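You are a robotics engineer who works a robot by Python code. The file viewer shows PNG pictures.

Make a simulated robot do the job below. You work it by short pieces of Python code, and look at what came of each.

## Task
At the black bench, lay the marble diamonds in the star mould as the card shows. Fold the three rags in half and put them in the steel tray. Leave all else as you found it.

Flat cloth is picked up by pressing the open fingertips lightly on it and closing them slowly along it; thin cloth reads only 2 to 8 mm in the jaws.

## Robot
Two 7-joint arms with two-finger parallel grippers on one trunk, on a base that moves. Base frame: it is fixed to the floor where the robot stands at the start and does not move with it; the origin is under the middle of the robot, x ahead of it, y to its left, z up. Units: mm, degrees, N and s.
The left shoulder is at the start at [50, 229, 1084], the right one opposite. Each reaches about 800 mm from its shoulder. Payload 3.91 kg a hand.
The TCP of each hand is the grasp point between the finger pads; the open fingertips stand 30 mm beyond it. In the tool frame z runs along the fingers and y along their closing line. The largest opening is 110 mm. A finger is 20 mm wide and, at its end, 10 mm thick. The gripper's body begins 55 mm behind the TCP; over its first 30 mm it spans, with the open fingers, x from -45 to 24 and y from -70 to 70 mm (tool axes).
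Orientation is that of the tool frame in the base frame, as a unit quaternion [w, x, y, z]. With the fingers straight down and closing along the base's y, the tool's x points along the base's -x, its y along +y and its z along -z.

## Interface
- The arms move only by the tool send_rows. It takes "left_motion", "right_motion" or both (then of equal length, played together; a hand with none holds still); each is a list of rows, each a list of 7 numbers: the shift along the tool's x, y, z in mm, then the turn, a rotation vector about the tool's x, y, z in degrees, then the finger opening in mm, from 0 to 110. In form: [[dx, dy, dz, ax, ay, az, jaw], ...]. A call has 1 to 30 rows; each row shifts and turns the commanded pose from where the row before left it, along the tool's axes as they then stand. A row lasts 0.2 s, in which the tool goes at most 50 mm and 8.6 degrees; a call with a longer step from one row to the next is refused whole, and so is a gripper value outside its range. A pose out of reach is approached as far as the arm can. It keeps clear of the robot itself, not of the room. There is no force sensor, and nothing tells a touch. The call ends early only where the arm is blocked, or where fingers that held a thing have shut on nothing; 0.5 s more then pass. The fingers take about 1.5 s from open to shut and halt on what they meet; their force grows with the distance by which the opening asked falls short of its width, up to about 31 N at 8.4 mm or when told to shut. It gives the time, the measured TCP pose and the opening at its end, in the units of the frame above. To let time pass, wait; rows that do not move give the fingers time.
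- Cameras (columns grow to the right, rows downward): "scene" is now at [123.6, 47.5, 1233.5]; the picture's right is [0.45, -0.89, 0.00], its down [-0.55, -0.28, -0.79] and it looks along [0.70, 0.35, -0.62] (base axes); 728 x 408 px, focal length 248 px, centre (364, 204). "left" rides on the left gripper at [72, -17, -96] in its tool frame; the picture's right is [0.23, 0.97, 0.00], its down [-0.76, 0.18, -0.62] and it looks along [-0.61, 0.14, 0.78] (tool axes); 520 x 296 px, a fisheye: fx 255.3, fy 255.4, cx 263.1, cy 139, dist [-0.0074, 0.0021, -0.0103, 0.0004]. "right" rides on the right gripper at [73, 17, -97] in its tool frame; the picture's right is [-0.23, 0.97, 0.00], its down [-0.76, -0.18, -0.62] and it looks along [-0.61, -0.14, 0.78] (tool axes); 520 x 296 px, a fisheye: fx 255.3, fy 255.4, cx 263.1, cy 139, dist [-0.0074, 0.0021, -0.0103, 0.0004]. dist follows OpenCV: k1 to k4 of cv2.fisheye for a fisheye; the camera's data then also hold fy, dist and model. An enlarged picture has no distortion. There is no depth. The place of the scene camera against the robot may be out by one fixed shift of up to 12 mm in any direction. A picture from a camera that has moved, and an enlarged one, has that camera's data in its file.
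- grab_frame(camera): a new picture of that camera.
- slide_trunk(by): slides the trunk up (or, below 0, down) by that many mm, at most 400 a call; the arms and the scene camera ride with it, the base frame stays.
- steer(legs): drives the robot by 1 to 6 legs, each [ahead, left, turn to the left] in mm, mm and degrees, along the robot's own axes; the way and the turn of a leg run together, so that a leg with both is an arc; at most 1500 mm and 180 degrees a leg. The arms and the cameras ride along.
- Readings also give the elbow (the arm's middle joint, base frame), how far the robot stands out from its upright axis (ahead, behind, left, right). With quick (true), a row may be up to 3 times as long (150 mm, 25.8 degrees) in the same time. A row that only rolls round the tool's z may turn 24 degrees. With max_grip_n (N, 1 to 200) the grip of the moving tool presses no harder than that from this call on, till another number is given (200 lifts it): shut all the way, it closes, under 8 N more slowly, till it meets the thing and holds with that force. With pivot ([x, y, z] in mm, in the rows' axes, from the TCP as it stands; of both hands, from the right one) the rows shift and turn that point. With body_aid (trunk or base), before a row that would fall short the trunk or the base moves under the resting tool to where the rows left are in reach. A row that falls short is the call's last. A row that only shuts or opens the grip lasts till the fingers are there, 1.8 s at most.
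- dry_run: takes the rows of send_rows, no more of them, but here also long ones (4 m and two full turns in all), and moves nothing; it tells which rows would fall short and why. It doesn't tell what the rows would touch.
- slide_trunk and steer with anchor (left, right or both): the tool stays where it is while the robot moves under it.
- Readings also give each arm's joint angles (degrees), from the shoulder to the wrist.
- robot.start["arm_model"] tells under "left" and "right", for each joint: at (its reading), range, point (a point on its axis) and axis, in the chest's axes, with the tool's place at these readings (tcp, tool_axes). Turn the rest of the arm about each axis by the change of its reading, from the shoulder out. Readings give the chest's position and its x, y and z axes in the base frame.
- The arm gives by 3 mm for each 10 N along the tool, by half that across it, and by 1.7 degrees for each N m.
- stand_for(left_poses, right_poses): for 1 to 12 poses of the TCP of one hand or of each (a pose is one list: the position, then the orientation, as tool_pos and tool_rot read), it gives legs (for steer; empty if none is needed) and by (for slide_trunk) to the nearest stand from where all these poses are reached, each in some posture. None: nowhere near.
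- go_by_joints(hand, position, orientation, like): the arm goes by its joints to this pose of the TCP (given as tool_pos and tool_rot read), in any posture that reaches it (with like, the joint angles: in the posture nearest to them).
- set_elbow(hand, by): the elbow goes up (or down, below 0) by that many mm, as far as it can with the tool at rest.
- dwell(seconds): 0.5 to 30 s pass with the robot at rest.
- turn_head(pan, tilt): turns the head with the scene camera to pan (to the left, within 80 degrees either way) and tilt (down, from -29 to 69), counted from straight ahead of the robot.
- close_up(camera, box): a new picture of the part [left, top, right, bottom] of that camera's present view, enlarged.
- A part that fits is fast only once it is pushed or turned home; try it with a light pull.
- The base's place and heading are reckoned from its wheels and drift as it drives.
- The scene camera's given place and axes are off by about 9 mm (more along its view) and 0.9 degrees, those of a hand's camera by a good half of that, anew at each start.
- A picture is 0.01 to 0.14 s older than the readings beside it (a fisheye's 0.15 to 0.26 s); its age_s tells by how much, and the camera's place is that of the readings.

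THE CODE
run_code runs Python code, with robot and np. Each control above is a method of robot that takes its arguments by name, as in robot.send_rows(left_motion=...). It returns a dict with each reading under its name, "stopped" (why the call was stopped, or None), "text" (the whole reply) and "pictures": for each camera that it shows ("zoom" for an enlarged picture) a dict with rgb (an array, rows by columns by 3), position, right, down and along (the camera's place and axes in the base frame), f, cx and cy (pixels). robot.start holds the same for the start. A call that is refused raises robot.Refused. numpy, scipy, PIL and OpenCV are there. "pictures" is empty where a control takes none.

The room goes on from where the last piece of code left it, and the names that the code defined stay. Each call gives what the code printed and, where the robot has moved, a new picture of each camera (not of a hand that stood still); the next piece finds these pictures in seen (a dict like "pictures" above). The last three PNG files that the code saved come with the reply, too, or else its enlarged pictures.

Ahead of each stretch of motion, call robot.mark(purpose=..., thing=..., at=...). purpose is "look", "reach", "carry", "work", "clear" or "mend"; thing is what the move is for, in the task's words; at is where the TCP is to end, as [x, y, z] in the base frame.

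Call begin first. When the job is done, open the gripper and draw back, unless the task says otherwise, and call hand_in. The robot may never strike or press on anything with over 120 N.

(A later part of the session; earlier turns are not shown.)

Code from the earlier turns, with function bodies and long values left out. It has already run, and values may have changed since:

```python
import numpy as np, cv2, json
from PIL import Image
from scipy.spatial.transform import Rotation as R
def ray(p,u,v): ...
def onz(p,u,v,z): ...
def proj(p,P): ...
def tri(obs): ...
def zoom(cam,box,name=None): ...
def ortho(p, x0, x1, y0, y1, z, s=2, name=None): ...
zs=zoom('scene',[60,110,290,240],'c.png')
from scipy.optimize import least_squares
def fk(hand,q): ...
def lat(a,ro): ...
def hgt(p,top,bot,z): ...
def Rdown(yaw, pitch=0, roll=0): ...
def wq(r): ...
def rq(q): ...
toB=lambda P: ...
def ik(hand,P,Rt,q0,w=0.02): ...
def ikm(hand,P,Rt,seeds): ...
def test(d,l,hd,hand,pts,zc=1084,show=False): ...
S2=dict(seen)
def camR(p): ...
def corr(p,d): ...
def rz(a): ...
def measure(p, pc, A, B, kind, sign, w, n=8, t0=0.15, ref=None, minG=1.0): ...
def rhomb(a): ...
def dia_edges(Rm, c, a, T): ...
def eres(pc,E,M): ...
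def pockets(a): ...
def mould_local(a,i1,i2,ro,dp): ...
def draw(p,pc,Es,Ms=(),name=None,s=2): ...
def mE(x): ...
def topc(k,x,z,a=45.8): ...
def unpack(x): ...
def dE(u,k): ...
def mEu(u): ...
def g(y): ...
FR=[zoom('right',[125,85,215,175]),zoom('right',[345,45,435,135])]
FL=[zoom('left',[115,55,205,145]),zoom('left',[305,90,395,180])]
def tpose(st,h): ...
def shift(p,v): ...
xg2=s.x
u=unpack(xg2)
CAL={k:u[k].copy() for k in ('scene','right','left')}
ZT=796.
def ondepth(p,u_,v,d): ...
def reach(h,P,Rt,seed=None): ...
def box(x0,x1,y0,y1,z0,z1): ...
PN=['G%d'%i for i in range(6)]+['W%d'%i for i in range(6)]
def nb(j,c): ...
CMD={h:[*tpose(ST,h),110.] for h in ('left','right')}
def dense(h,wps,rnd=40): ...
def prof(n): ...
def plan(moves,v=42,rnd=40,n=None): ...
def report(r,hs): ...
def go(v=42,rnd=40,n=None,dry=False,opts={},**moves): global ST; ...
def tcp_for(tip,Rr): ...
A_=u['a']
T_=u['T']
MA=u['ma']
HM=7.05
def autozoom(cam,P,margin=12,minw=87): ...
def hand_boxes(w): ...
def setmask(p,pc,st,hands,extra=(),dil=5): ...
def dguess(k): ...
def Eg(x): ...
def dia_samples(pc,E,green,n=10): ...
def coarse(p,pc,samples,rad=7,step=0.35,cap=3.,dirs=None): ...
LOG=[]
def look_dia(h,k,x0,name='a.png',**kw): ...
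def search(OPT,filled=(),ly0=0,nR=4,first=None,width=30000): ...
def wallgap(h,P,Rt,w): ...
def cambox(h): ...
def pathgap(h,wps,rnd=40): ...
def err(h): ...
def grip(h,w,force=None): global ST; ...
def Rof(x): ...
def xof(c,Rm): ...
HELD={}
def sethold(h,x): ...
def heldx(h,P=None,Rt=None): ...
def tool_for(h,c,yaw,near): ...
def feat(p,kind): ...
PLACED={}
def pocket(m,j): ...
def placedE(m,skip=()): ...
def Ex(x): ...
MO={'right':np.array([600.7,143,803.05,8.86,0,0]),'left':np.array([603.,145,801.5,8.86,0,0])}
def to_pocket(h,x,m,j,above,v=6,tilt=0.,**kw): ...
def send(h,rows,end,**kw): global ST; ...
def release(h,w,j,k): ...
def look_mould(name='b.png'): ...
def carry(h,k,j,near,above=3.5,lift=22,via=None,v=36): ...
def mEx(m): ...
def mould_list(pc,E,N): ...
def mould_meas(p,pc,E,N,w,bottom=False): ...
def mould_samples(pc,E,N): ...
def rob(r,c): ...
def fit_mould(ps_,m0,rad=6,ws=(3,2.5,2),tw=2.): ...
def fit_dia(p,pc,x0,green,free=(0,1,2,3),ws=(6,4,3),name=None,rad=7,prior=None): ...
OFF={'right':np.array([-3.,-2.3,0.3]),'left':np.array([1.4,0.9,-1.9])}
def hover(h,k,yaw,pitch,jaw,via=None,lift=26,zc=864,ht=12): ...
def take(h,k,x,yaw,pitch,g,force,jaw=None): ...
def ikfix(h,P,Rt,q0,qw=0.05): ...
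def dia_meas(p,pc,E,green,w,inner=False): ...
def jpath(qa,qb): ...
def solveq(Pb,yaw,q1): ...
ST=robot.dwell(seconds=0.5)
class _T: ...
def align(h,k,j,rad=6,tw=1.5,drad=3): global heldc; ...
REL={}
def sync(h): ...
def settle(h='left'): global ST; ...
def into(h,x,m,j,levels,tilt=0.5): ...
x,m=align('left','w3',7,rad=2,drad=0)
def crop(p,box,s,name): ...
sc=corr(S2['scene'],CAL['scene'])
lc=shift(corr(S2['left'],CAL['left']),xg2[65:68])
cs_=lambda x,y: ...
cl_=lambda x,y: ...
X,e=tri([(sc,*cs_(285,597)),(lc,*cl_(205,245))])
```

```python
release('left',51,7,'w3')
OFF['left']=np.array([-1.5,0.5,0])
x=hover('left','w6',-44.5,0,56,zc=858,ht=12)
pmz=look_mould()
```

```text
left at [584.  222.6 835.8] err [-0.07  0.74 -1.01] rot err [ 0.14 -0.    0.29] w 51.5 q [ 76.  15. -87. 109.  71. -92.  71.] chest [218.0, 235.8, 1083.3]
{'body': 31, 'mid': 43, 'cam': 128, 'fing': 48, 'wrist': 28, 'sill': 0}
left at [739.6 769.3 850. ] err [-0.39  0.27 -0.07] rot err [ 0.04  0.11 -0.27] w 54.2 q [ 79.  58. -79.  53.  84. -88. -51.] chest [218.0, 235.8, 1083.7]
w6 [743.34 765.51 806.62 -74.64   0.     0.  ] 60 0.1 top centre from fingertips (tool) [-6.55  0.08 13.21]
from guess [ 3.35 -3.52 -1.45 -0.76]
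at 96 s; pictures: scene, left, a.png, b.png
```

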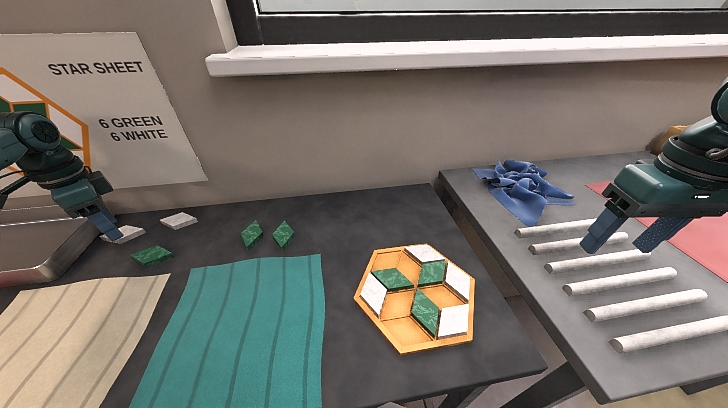

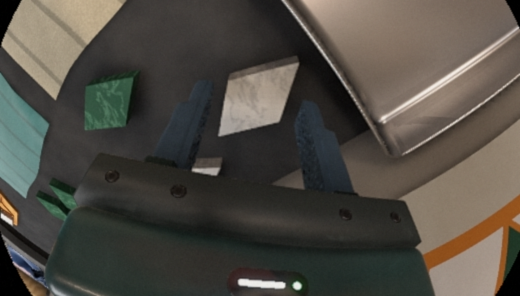

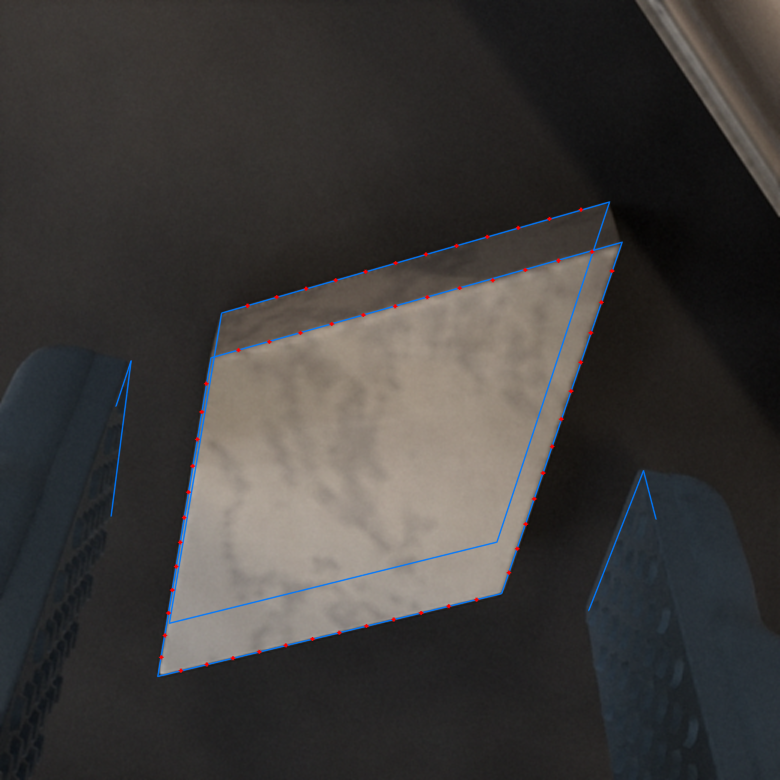

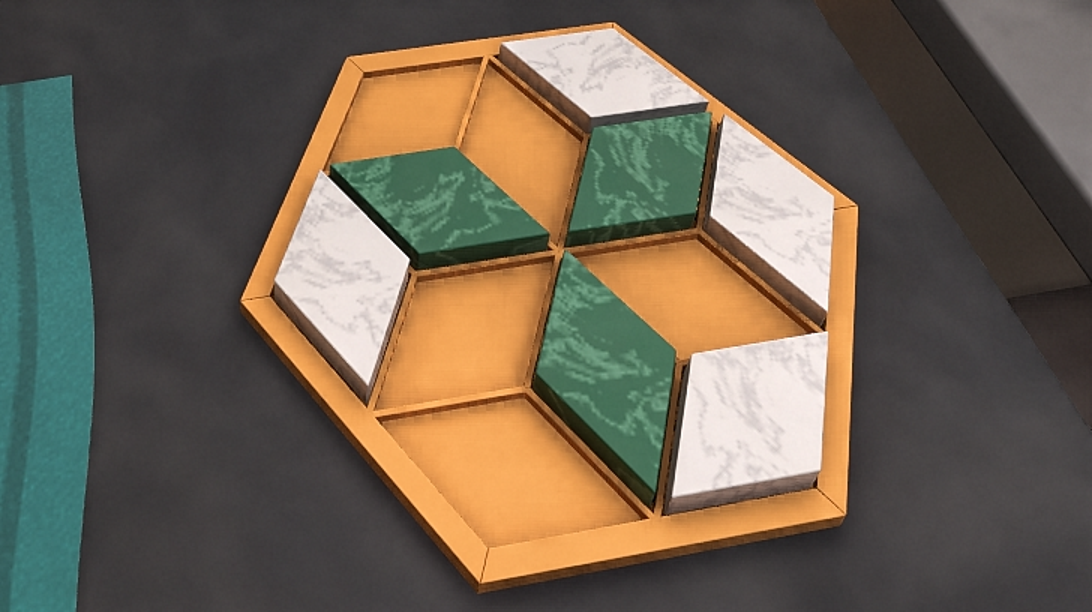

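```python
def take(h,k,x,yaw,pitch,g,force,jaw=None):
    P,Rt=tpose(ST,h); Rw=Rdown(yaw,pitch); Pg=CMD[h][0]+tcp_for([x[0],x[1],x[2]-g],Rw)-P; jw=jaw or CMD[h][2]
    Rg=R.from_euler('z',yaw-np.degrees(np.arctan2(-Rt[1,0],-Rt[0,0])),degrees=True).as_matrix()@CMD[h][1]
    go(**{h:[(Pg+[0,0,g+2],Rg,jw),(Pg,Rg,jw)]},v=8,rnd=3)
    grip(h,0,force); sync(h)
    x=look_dia(h,k,x[:4],rad=2.5); sethold(h,x); return x
x=take('left','w6',x,x[3]+30,0,5.5,20)
assert 38<ST['left_width']<42
MO['left']=np.array([596.8,144.3,803,8.0,0,0])
carry('left','w6',6,-21,above=4.5,v=42)
x,m=align('left','w6',6,rad=4)
```

```text
left at [745.  765.1 831. ] err [ 0.31  0.6  -0.36] rot err [ 0.04  0.11 -0.01] w 54.2 q [ 77.  56. -79.  51.  84. -86. -51.] chest [218.0, 235.8, 1083.7]
left at [744.9 765.1 831.1] err [ 0.21  0.6  -0.26] rot err [ 0.04  0.11 -0.01] w 40.2 q [ 77.  56. -79.  51.  84. -86. -51.] chest [218.0, 235.8, 1083.7]
w6 [743.67 765.73 806.68 -74.49   0.     0.  ] 41 0.09 top centre from fingertips (tool) [-0.09 -0.39 -5.63]
{'body': 27, 'mid': 39, 'cam': 124, 'fing': 52, 'wrist': 24, 'sill': -6}
left at [658.1 193.  843.3] err [-0.37  0.17 -0.64] rot err [ 0.01  0.11 -0.16] w 40.2 q [ 79.   6. -86.  84.  79. -92.  55.] chest [218.1, 235.9, 1083.7]
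held change [-0.12 -0.07  0.33  0.08  0.02  0.34] 41 0.04
 in tool [-0.01 -0.5  -5.96]
mould [461.61 199.97 802.45   7.88  -0.    -0.  ] [1, 0] 0.0
bottom centre from pocket (mould axes) [124.93 -72.55   4.98] across sides [-124.93   -0.37] yaw off -0.02 tilt off [-0.05  0.44]
at 103 s; pictures: scene, left, a.png
```

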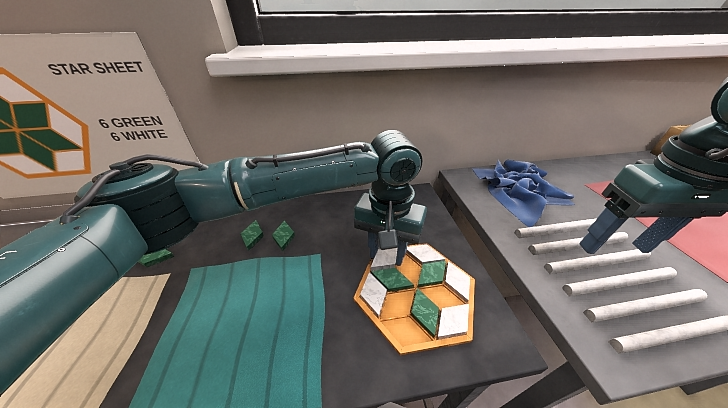

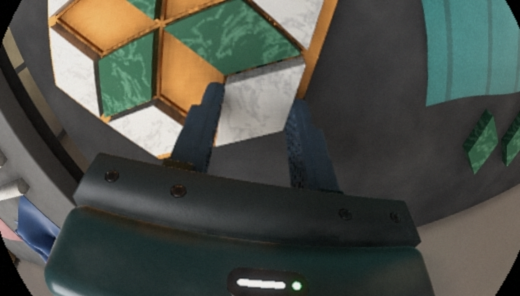

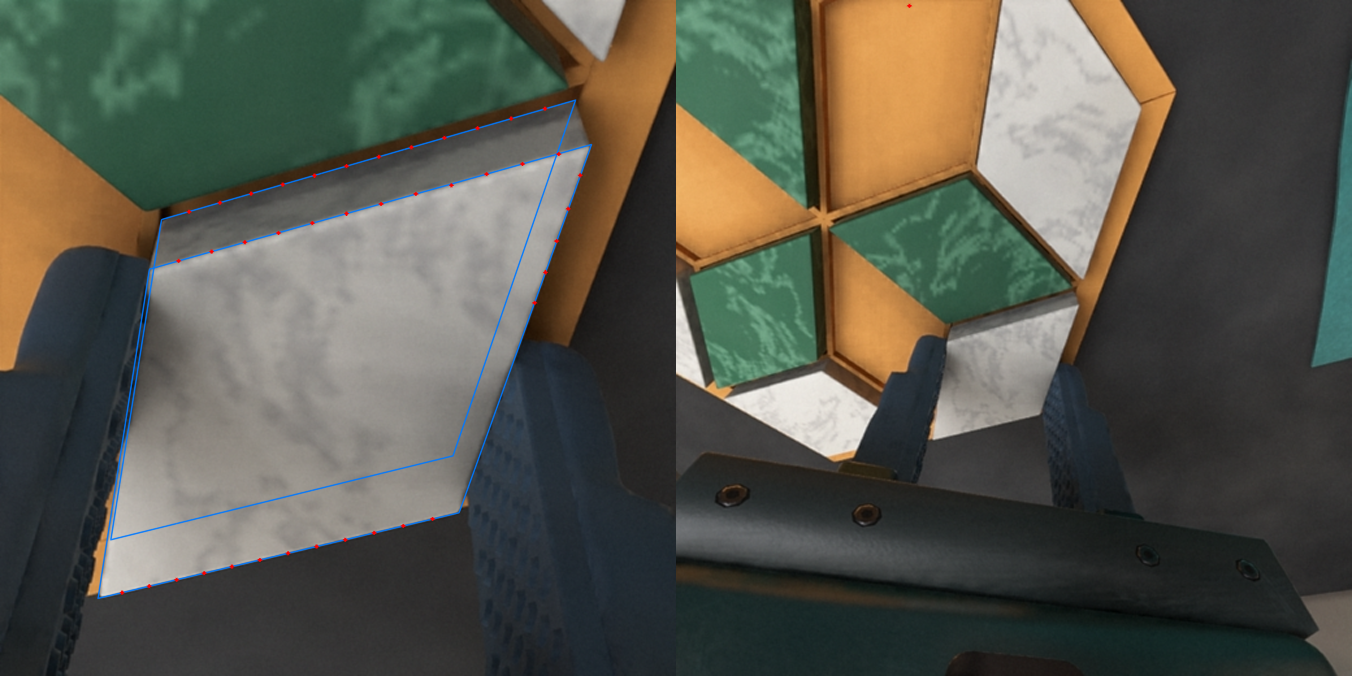

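```python
REC={}
def topmeas(p,pc,E,green,w,n=10):
    up=E[0,0]-E[4,0]; out=[]
    for i in range(4):
        nin=np.cross(up,E[i,1]-E[i,0]); nin/=np.linalg.norm(nin)
        out+=[(i,*x) for x in measure(p,pc,E[i,0],E[i,1],'G' if green else 'B',+1,w,ref=nin,n=n,t0=0.12,minG=1.5)]
    return np.array(out).reshape(-1,7)
def topmeas2(p,pc,E,green,w,n=10):
    up=E[0,0]-E[4,0]; out=[]
    for i in range(4):
        nin=np.cross(up,E[i,1]-E[i,0]); nin/=np.linalg.norm(nin); v=pc['position']-E[i].mean(0); vis=-(v@nin)/np.linalg.norm(v)>0.08
        out+=[(i,*x) for x in measure(p,pc,E[i,0],E[i,1],('L' if vis else 'G') if green else 'B',+1,w,ref=nin,n=n,t0=0.12,minG=1.5)]
    return np.array(out).reshape(-1,7)
def local0(j): c,a_=pockets(MA)[j]; return np.r_[c[:2],T_-3.96,a_,0,0]
def inm(m,l): return xof(m[:3]+Rof(m)@l[:3],Rof(m)@Rof(l))
def placedE(m,skip=()):
    out=[]
    for j in PLACED:
        if j in skip: continue
        x=inm(m,REC.get(j,local0(j))); out.append(dia_edges(Rof(x),x[:3],A_,T_-3.9))
    return out
def survey(p,st=None,name='b.png',m0=None,hands=()):
    global heldc
    pc=corr(p,CAL['scene']); m=np.r_[u['m'][:2],ZT+HM,u['m'][2],0,0] if m0 is None else m0.copy(); heldc=m[:3]
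    setmask(p,pc,st or ST,hands,placedE(m),dil=3); dv,_=coarse(p,pc,mould_samples(pc,*mEx(m)),6,0.4,cap=5); m[:3]+=dv
    for w in (3,2,2):
        setmask(p,pc,st or ST,hands,placedE(m),dil=2); M=mould_meas(p,pc,*mEx(m),w)
        s=least_squares(lambda y:np.r_[rob(eres(pc,mEx(y)[0],M),.6),y[4:]*2],m); m=s.x
    print('mould',m,len(M),round(np.median(abs(s.fun)),2)); setmask(p,pc,st or ST,hands,dil=2); Es=[];Ms=[M]
    for j in sorted(PLACED):
        l0=local0(j); l=l0.copy()
        for w in (5,3,2):
            Mt=topmeas2(p,pc,Ex(inm(m,l)),j<6,w)
            def f(y): return np.r_[rob(eres(pc,Ex(inm(m,np.r_[y[0],y[1],l0[2],y[2],0,0])),Mt),1 if w>3 else .5),(y-l0[[0,1,3]])*.05]
            s=least_squares(f,l[[0,1,3]]); l[[0,1,3]]=s.x
        db=rz(l0[3]).T@(l-l0)[:3]; REC[j]=l; Es.append(Ex(inm(m,l))[:4]); Ms.append(Mt)
        print(PN[j],'across sides',np.array([db[:2]@[.5,.866],db[:2]@[.5,-.866]]),'yaw',round(l[3]-l0[3],2),len(Mt),'res',round(np.median(abs(s.fun)),2),round(np.percentile(abs(s.fun),85),2))
    draw(p,pc,Es,Ms,name,s=2); return m
ms=survey(pmz)
def fit_mould(ps_,m0,rad=6,ws=(3,2.5,2),tw=2.,hide=None):
    m=np.array(m0,float); mp=m.copy()
    def tops(m): return [Ex(inm(m,REC[j])) for j in PLACED if j in REC]
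    cols=[j<6 for j in PLACED if j in REC]
    if rad:
        m[4:]=0; p,pc=ps_[0]; best=None; p['_mask']=p['_m2']
        for dz in np.arange(-3,3.1,1.0):
            mm=m.copy(); d=heldc-pc['position']; mm[:3]+=d*dz/d[2]
            S_=[s for s in mould_samples(pc,*mEx(mm))[-12:]]
            for E,gr in zip(tops(mm),cols):
                for i in range(4):
                    nin=np.cross([0,0,1],E[i,1]-E[i,0]); nin/=np.linalg.norm(nin); v=pc['position']-E[i].mean(0); vis=-(v@nin)/np.linalg.norm(v)>0.08
                    S_.append((E[i,0]+np.linspace(.1,.9,6)[:,None]*(E[i,1]-E[i,0]),E[i,1]-E[i,0],nin,('L' if vis else 'G') if gr else 'B',1))
            dv,sc=coarse(p,pc,S_,rad,0.3,cap=6); mm[:3]+=dv
            if best is None or sc>best[0]: best=(sc,mm)
        m=best[1]
    for w in ws:
        E,N=mEx(m); Ms=[];Ts=[]
        for i,(p,pc) in enumerate(ps_):
            ww=w*(1.5 if i else 1); p['_mask']=p['_m1']; Ms.append(mould_meas(p,pc,E,N,ww)); p['_mask']=p['_m2']
            Ts.append([topmeas2(p,pc,Et,gr,ww,n=6) for Et,gr in zip(tops(m),cols)])
        def f(y):
            E=mEx(y)[0]; Tt=tops(y); out=[y[4:]*tw,(y[:4]-mp[:4])*0.2]
            for (p,pc),M,TM in zip(ps_,Ms,Ts):
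                out.append(rob(eres(pc,E,M),0.6)); out+=[0.5*rob(eres(pc,Et,Mt),0.8) for Et,Mt in zip(Tt,TM)]
            return np.concatenate(out)
        s=least_squares(f,m); m=s.x
    return m,[np.vstack([M]+TM) for M,TM in zip(Ms,Ts)],np.median(abs(s.fun))
def masks(p,pc,h,x,m,d):
    setmask(p,pc,ST,[h],[Ex(x)],dil=d); p['_m2']=p['_mask']; setmask(p,pc,ST,[h],[Ex(x)]+placedE(m),dil=d); p['_m1']=p['_mask']
def align(h,k,j,rad=5,tw=1.5,drad=2):
    global heldc
    x0=heldx(h); p=autozoom(h,Ex(x0),margin=14); pc=corr(p,CAL[h]); setmask(p,pc,ST,[h],dil=2)
    if drad: x,M,e=fit_dia(p,pc,x0,k[0]=='g',free=range(6),rad=drad,ws=(6,4,3,3),prior=[.5,.5,.5,.5,tw,tw])
    else: x,M,e=x0,np.zeros((0,7)),0
    heldc=x[:3]
    print('held change',x-x0,len(M),round(e,2)); sethold(h,x); print(' in tool',HELD[h][0]-[0,0,30])
    pm=autozoom(h,mEx(MO[h])[0],margin=8); 
    if pm['f']<380: pm=zoom(h,[105,0,425,200])
    pmc=corr(pm,CAL[h]); masks(pm,pmc,h,x,MO[h],2)
    m,Ms,e=fit_mould([(pm,pmc)],MO[h],rad,ws=(3,)); masks(pm,pmc,h,x,m,2); masks(p,pc,h,x,m,3)
    m,Ms,e=fit_mould([(pm,pmc),(p,pc)],m,0,ws=(2.5,2,2)); print('mould',m,[len(M_) for M_ in Ms],round(e,2))
    if np.linalg.norm(m[:3]-MO[h][:3])<8: MO[h]=m
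    c,a_=pocket(m,j); bot=x[:3]-T_*Rof(x)[:,2]; dl=Rof(m).T@(bot-c); db=rz(a_).T@(bot-c)
    print('bottom centre from pocket (mould axes)',dl,'across sides',np.array([db[:2]@[.5,.866],db[:2]@[.5,-.866]]),'yaw off',round((x[3]-a_+90)%180-90,2),'tilt off',x[4:]-m[4:])
    im1=draw(p,pc,[Ex(x)],[M,Ms[1]],s=1.3); im2=draw(pm,pmc,[],[Ms[0]],s=1.3); Image.fromarray(np.hstack([im1,im2])).save('a.png')
    LOG.append((h,ST,p,k,M,x,pm,m)); return x,m
MO['left']=np.array([596.8,144.3,803,8.0,0,0])
x,m=align('left','w6',6,rad=5)
```

```text
mould [602.61 144.72 802.72   8.89  -0.03   0.06] 220 0.13
G1 across sides [-0.64  0.6 ] yaw 0.11 40 res 0.37 0.48
G3 across sides [-0.38 -0.3 ] yaw 0.38 40 res 0.16 0.39
G5 across sides [ 0.22 -0.56] yaw -0.48 40 res 0.14 0.29
W1 across sides [-0.08 -1.02] yaw 0.32 40 res 0.12 0.16
W3 across sides [0.69 0.28] yaw -0.02 40 res 0.23 0.28
W4 across sides [0.22 0.2 ] yaw -0.12 40 res 0.19 0.25
W5 across sides [-0.61  0.4 ] yaw -0.18 40 res 0.13 0.16
held change [-0.01  0.    0.02  0.03  0.03  0.04] 41 0.02
 in tool [-0.   -0.5  -5.98]
mould [596.64 145.37 802.58   7.88   0.01  -0.39] [148, 13] 0.19
bottom centre from pocket (mould axes) [-1.33  0.05  4.45] across sides [ 1.36 -0.63] yaw off 0.01 tilt off [-0.03  0.87]
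at 103 s; pictures: b.png, a.png
```

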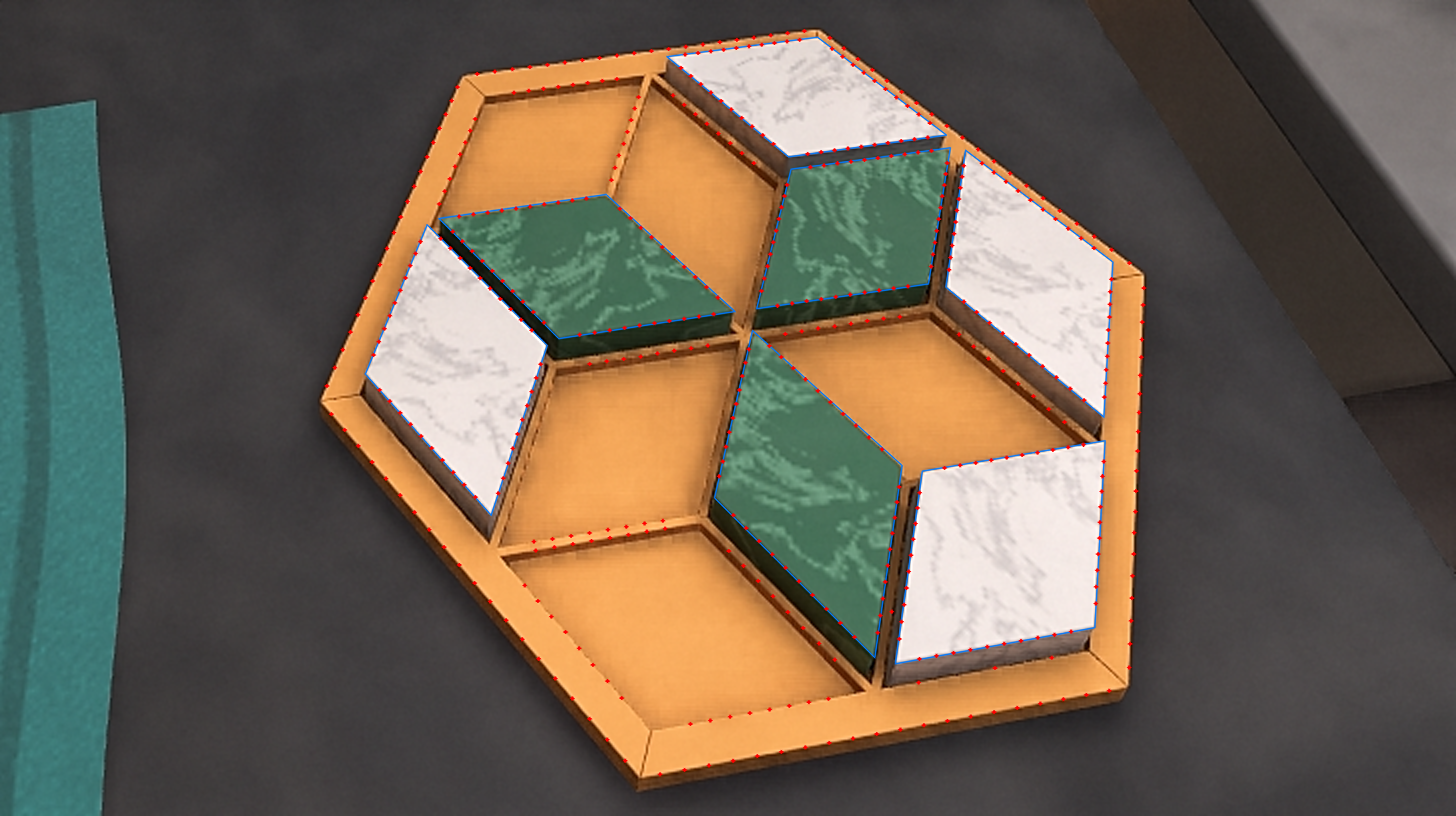

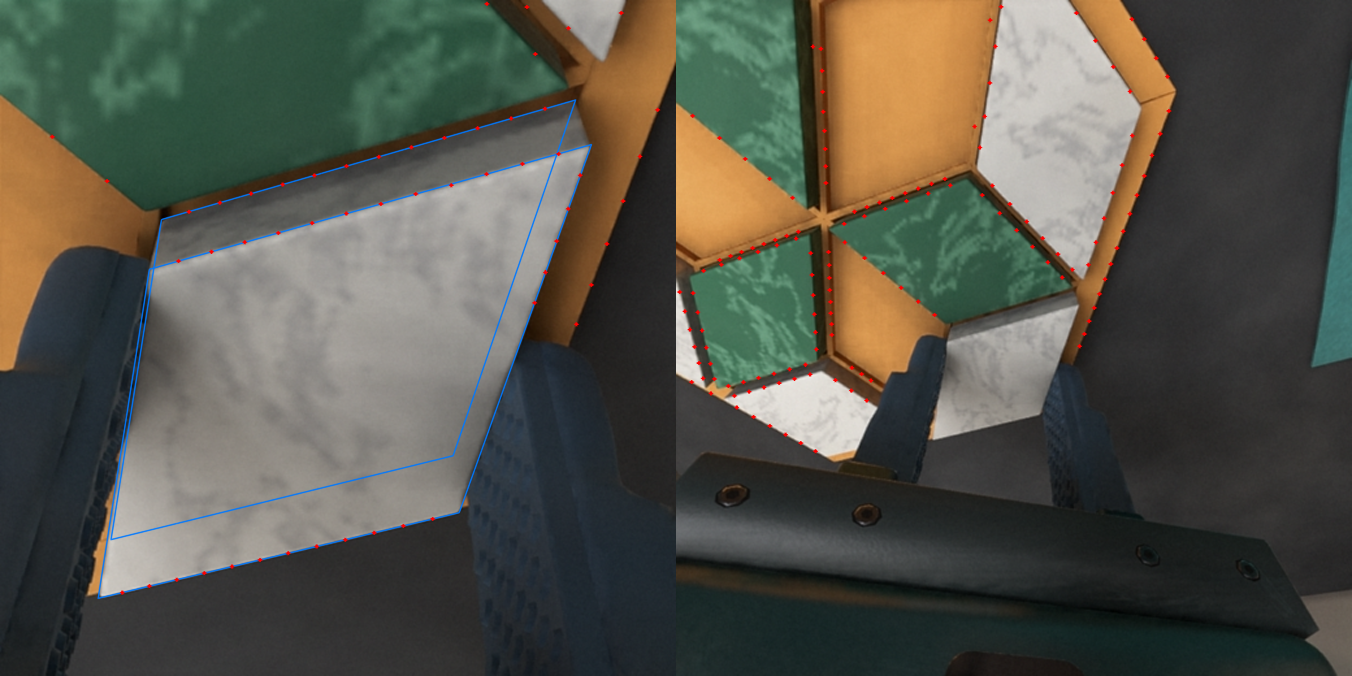

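```python
into('left',x,m,6,[3.4,1.8,0.2,-1.6,-3.2]); settle()
x,m=align('left','w6',6,rad=2,drad=0)
```

```text
left at [659.  193.7 835.9] err [-0.57  0.75 -0.4 ] rot err [-0.11 -0.02 -0.15] w 40.2 q [ 78.   7. -86.  84.  78. -91.  55.] chest [217.9, 235.8, 1083.8]
held change [0. 0. 0. 0. 0. 0.] 0 0
 in tool [-0.   -0.5  -5.98]
mould [596.61 145.03 802.33   7.91   0.17  -0.57] [148, 21] 0.19
bottom centre from pocket (mould axes) [ 0.31  0.61 -3.12] across sides [-0.35  0.71] yaw off -0.01 tilt off [-0.17  0.56]
at 105 s; pictures: scene, left, a.png
```

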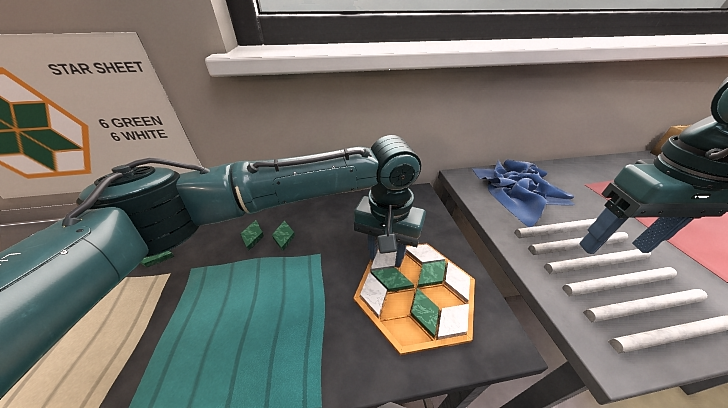

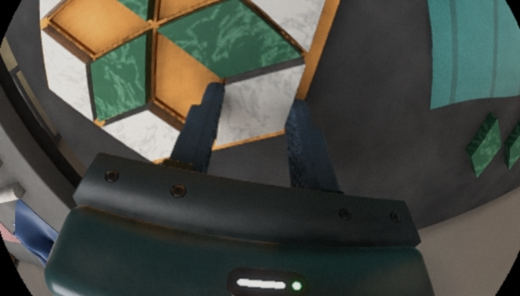

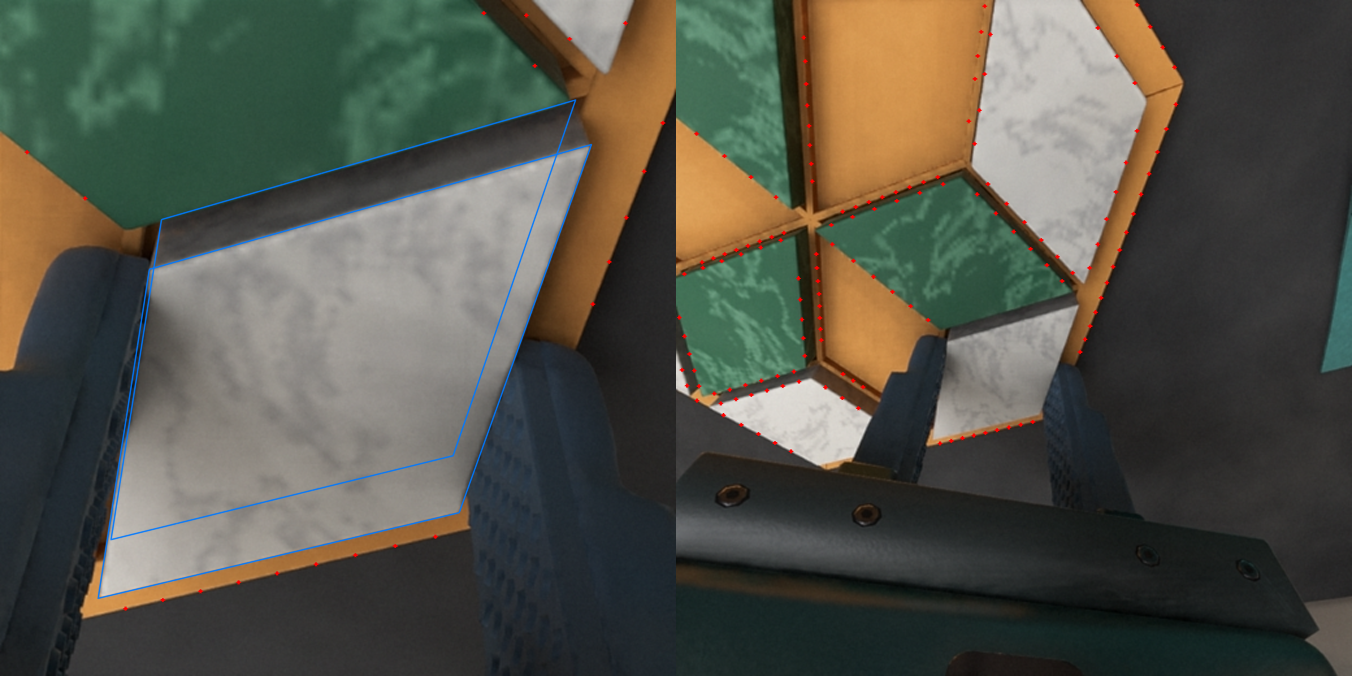

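```python
for pt in (10,14,18):
    Rg=Rdown(-56.7,pt); print(pt,wallgap('left',tcp_for([783.6,669.9,802],Rg),Rg,54),wallgap('left',tcp_for([783.6,669.9,820],Rg),Rg,54))
release('left',51,6,'w6')
OFF['left']=np.array([1.5,-3,-1.2])
x=hover('left','w5',-56.7,15,54,zc=858,ht=12,via=[(np.array([725,560,860.]),Rdown(-50,12),54)])
pmz=look_mould(); ms=survey(pmz)
```

```text
10 {'body': 7, 'mid': 27, 'cam': 98, 'fing': 23, 'wrist': 16} {'body': 7, 'mid': 27, 'cam': 98, 'fing': 23, 'wrist': 16}
14 {'body': 10, 'mid': 30, 'cam': 101, 'fing': 25, 'wrist': 22} {'body': 10, 'mid': 30, 'cam': 101, 'fing': 25, 'wrist': 22}
18 {'body': 12, 'mid': 33, 'cam': 105, 'fing': 27, 'wrist': 28} {'body': 12, 'mid': 33, 'cam': 105, 'fing': 27, 'wrist': 28}
left at [659.1 193.4 835.9] err [-0.47  0.45 -0.4 ] rot err [-0.11 -0.02 -0.15] w 51.5 q [ 78.   6. -86.  84.  78. -91.  55.] chest [218.0, 235.8, 1083.7]
{'body': 9, 'mid': 29, 'cam': 101, 'fing': 24, 'wrist': 22, 'sill': 5}
left at [780.9 674.1 847.7] err [ 0.03  0.73 -0.15] rot err [-0.16  0.19 -0.08] w 54.2 q [ 76.  55. -75.  59.  94. -80. -55.] chest [218.0, 235.8, 1083.3]
w5 [783.96 666.04 805.89 -86.82   0.     0.  ] 60 0.06 top centre from fingertips (tool) [ 1.35 -1.48 13.07]
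from guess [-1.17 -0.84 -0.98 -0.76]
mould [602.64 144.72 802.65   8.89  -0.02   0.04] 220 0.13
G1 across sides [-0.52  0.64] yaw 0.03 40 res 0.27 0.4
G3 across sides [-0.37 -0.31] yaw 0.36 40 res 0.16 0.38
G5 across sides [ 0.22 -0.54] yaw -0.49 40 res 0.15 0.28
W0 across sides [-1.06  0.98] yaw -0.08 40 res 0.14 0.2
W1 across sides [-0.08 -1.01] yaw 0.35 40 res 0.14 0.17
W3 across sides [0.69 0.28] yaw -0.01 40 res 0.22 0.27
W4 across sides [0.22 0.23] yaw -0.12 40 res 0.21 0.27
W5 across sides [-0.61  0.4 ] yaw -0.17 40 res 0.15 0.18
at 109 s; pictures: scene, left, a.png, b.png
```

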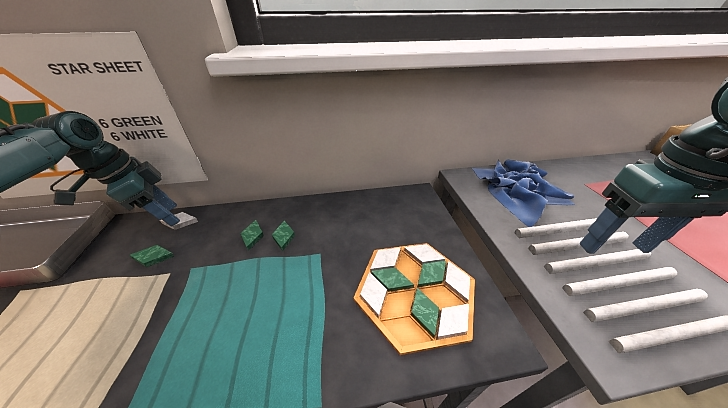

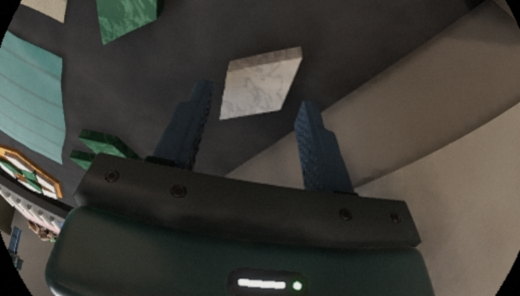

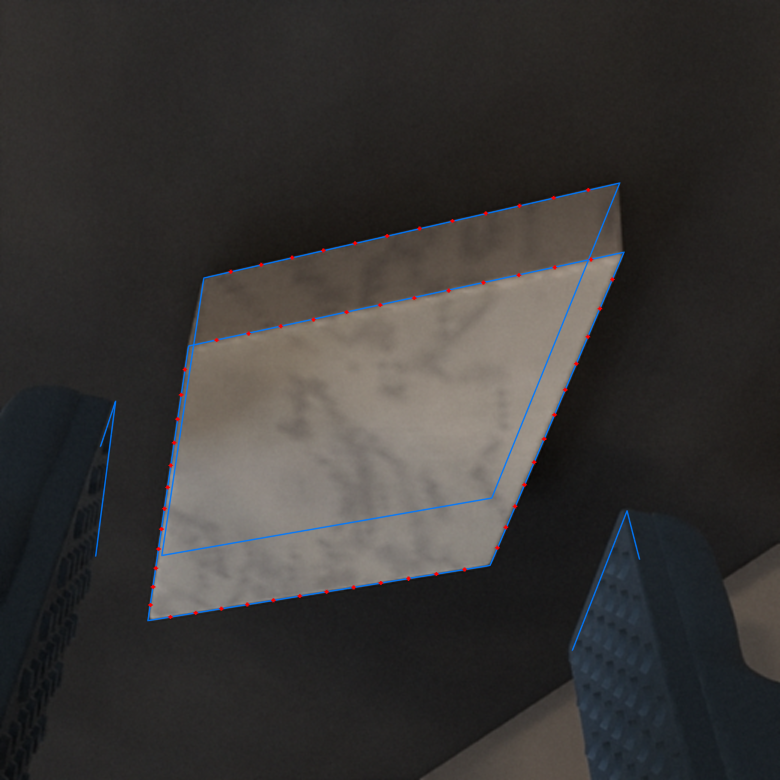

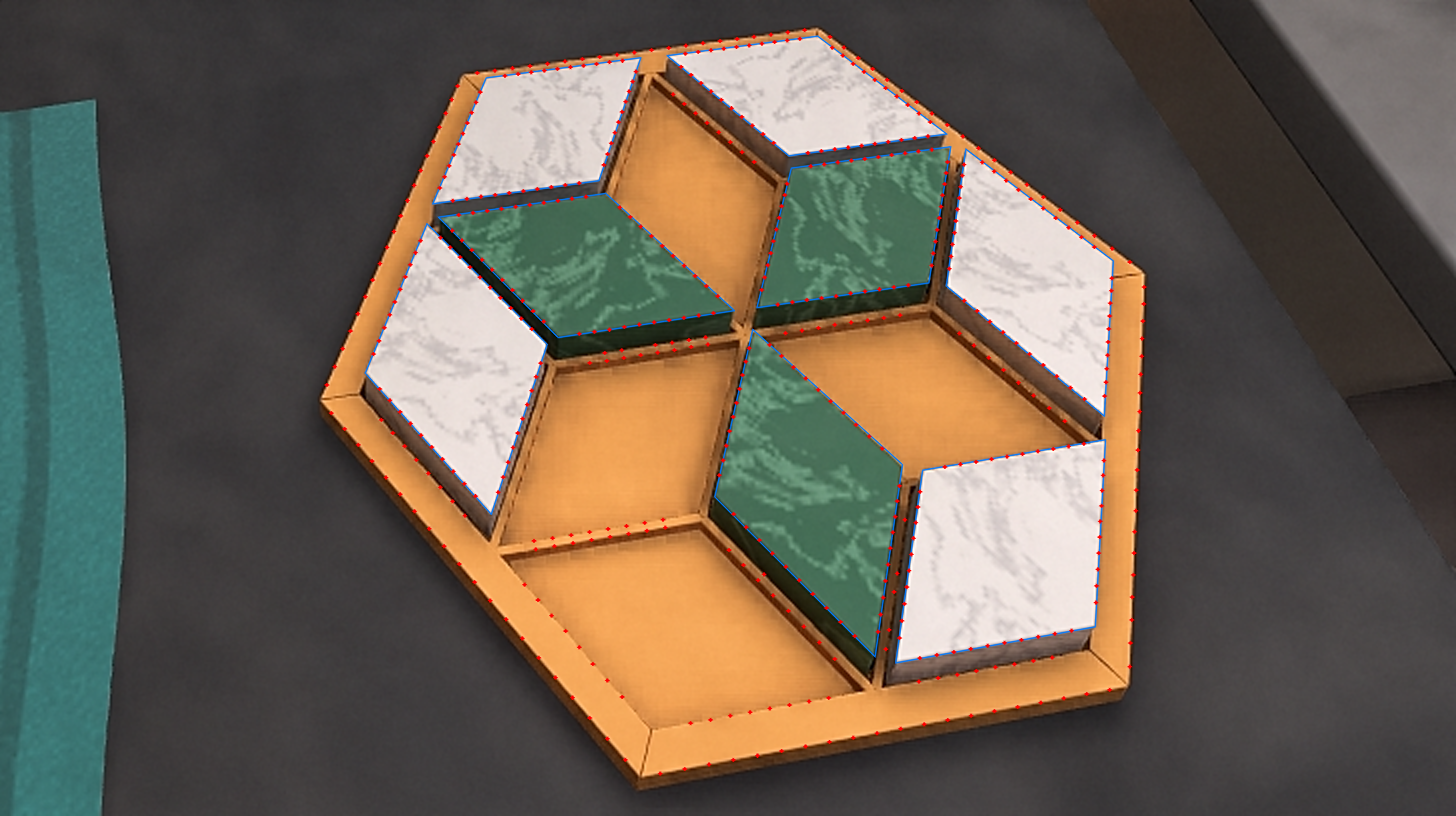

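```python
x=take('left','w5',x,x[3]+30,15,4.8,20)
assert 38<ST['left_width']<42
MO['left']=np.array([596.3,145,802.8,8.0,0,0])
carry('left','w5',8,-81,above=5,v=42)
x,m=align('left','w5',8,rad=5)
```

```text
left at [780.7 671.5 829.6] err [-0.07  0.71 -0.48] rot err [-0.05  0.15  0.14] w 54.2 q [ 74.  55. -75.  59.  94. -78. -55.] chest [218.0, 235.8, 1083.3]
left at [780.8 671.5 829.7] err [ 0.03  0.71 -0.38] rot err [-0.05  0.15  0.14] w 40.2 q [ 74.  55. -75.  59.  94. -78. -56.] chest [218.0, 235.8, 1083.3]
w5 [783.34 665.69 806.35 -86.64   0.     0.  ] 40 0.02 top centre from fingertips (tool) [-1.29 -0.44 -5.5 ]
{'body': 10, 'mid': 30, 'cam': 102, 'fing': 34, 'wrist': 23, 'sill': 3}
left at [522.6 182.6 841.9] err [-0.64  0.71 -1.29] rot err [-0.1  -0.03  0.1 ] w 40.2 q [ 74.  15. -88. 119.  70. -81.  20.] chest [218.1, 235.9, 1084.5]
held change [-0.38  0.34  0.51  0.09  0.5   0.32] 38 0.1
 in tool [-1.05 -0.77 -6.09]
mould [594.79 145.8  805.01   7.97  -0.11  -0.17] [158, 33] 0.12
bottom centre from pocket (mould axes) [-0.44  2.06  2.48] across sides [-2.01  0.45] yaw off 0.18 tilt off [0.42 0.49]
at 116 s; pictures: scene, left, a.png
```

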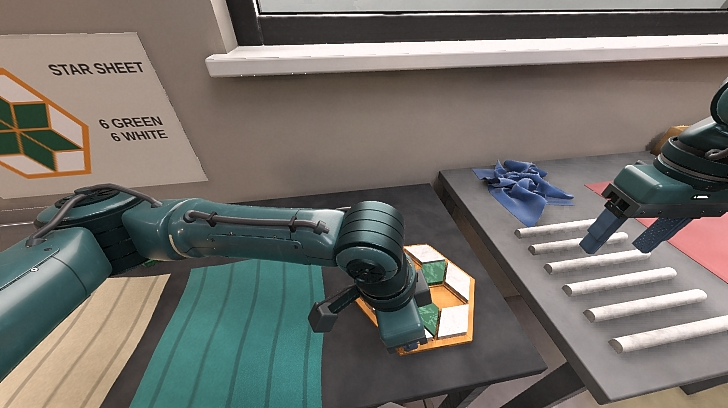

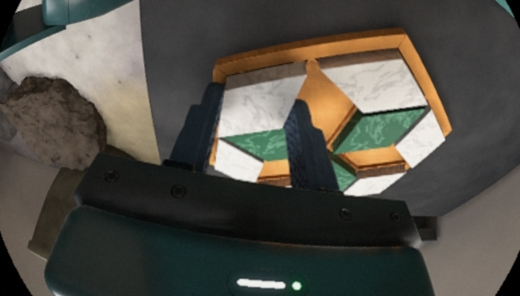

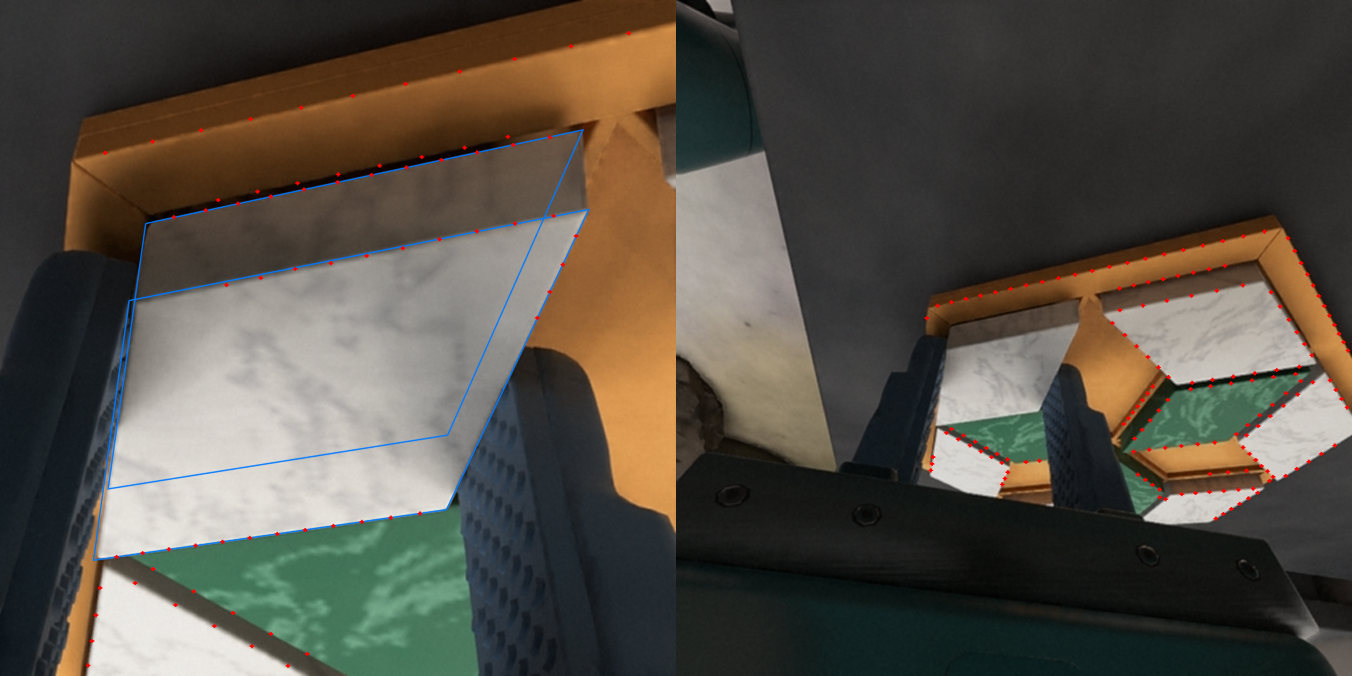

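```python
x[:3]+=[0.2,-0.3,-0.3]; sethold('left',x)
into('left',x,m,8,[2.1,1.4,0.2,-1.4,-2.8]); settle()
x,m=align('left','w5',8,rad=2,drad=0)
```

```text
left at [523.  181.4 837.5] err [-0.65  1.07 -0.69] rot err [0.11 0.22 0.28] w 40.2 q [ 74.  15. -88. 118.  70. -80.  20.] chest [218.1, 236.0, 1084.5]
held change [0. 0. 0. 0. 0. 0.] 0 0
 in tool [-1.29 -0.61 -5.71]
mould [594.54 145.71 804.97   7.98  -0.07  -0.17] [149, 25] 0.09
bottom centre from pocket (mould axes) [ 0.54 -0.4  -2.47] across sides [ 0.62 -0.55] yaw off 0.19 tilt off [0.38 0.47]
at 118 s; pictures: scene, left, a.png
```

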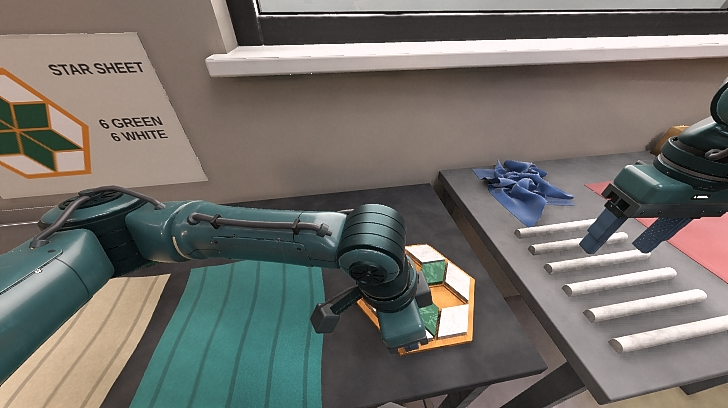

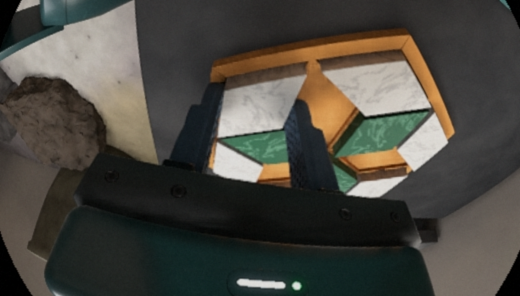

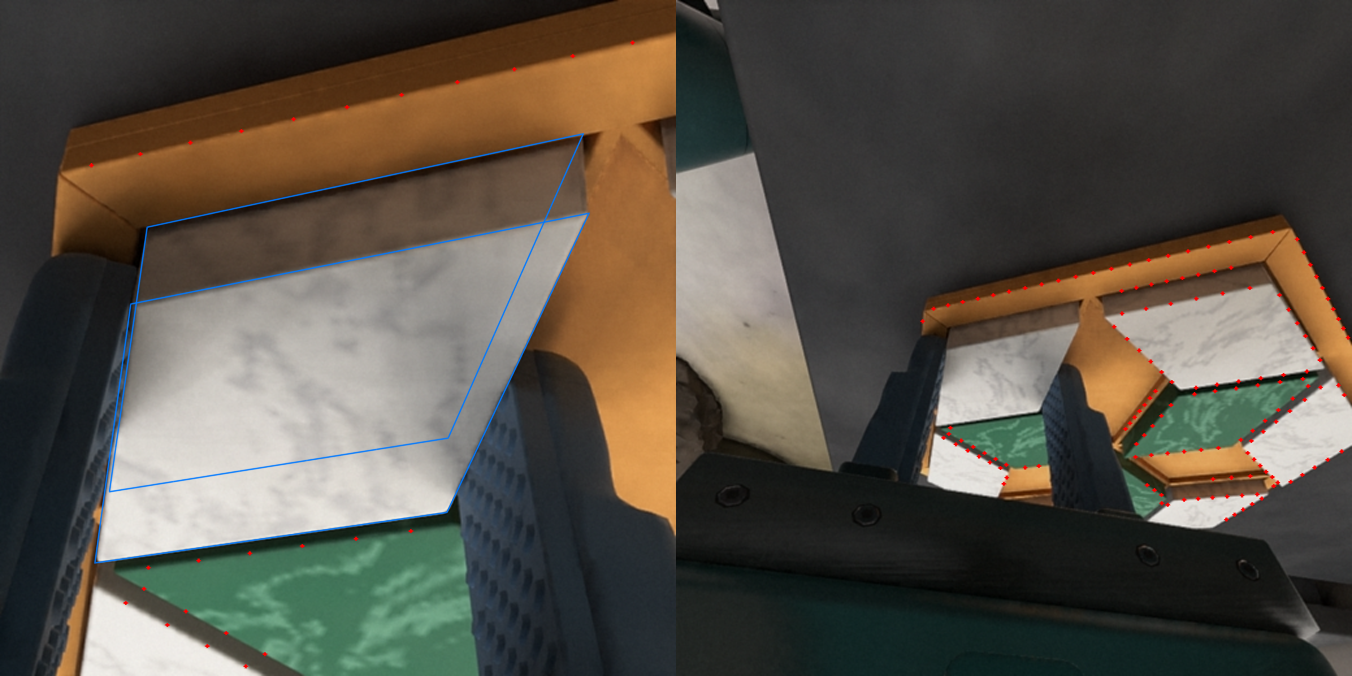

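```python
release('left',50,8,'w5')
OFF['left']=np.array([0.,-3,-1.2])
x=hover('left','g6',-57.1,0,55,zc=862,ht=11)
pmz=look_mould(); ms=survey(pmz)
```

```text
left at [523.5 180.8 837.5] err [-0.15  0.47 -0.69] rot err [ 0.05  0.22 -0.3 ] w 50.3 q [ 74.  15. -88. 118.  70. -80.  20.] chest [218.1, 235.9, 1084.5]
{'body': 103, 'mid': 123, 'cam': 190, 'fing': 120, 'wrist': 102, 'sill': 54}
left at [681.  664.4 847.7] err [-0.53  0.38 -0.17] rot err [ 0.    0.   -0.03] w 53.4 q [ 78.  69. -82.  89.  86. -86. -37.] chest [217.9, 235.7, 1082.6]
g6 [681.65 664.87 806.33 -87.29   0.     0.  ] 60 0.08 top centre from fingertips (tool) [-1.96  1.02 11.16]
from guess [ 0.12  0.85 -0.53 -0.91]
mould [602.6  144.74 802.79   8.88   0.01   0.1 ] 185 0.1
G1 across sides [-0.53  0.62] yaw -0.02 40 res 0.31 0.4
G3 across sides [-0.38 -0.23] yaw 0.38 40 res 0.18 0.34
G5 across sides [ 0.24 -0.56] yaw -0.49 40 res 0.14 0.26
W0 across sides [-1.03  0.98] yaw -0.04 40 res 0.15 0.18
W1 across sides [-0.06 -1.  ] yaw 0.3 40 res 0.12 0.19
W2 across sides [ 0.75 -0.46] yaw -0.25 40 res 0.19 0.25
W3 across sides [0.68 0.26] yaw 0.01 40 res 0.24 0.3
W4 across sides [0.23 0.23] yaw -0.09 40 res 0.19 0.26
W5 across sides [-0.62  0.42] yaw -0.16 40 res 0.14 0.18
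at 122 s; pictures: scene, left, a.png, b.png
```

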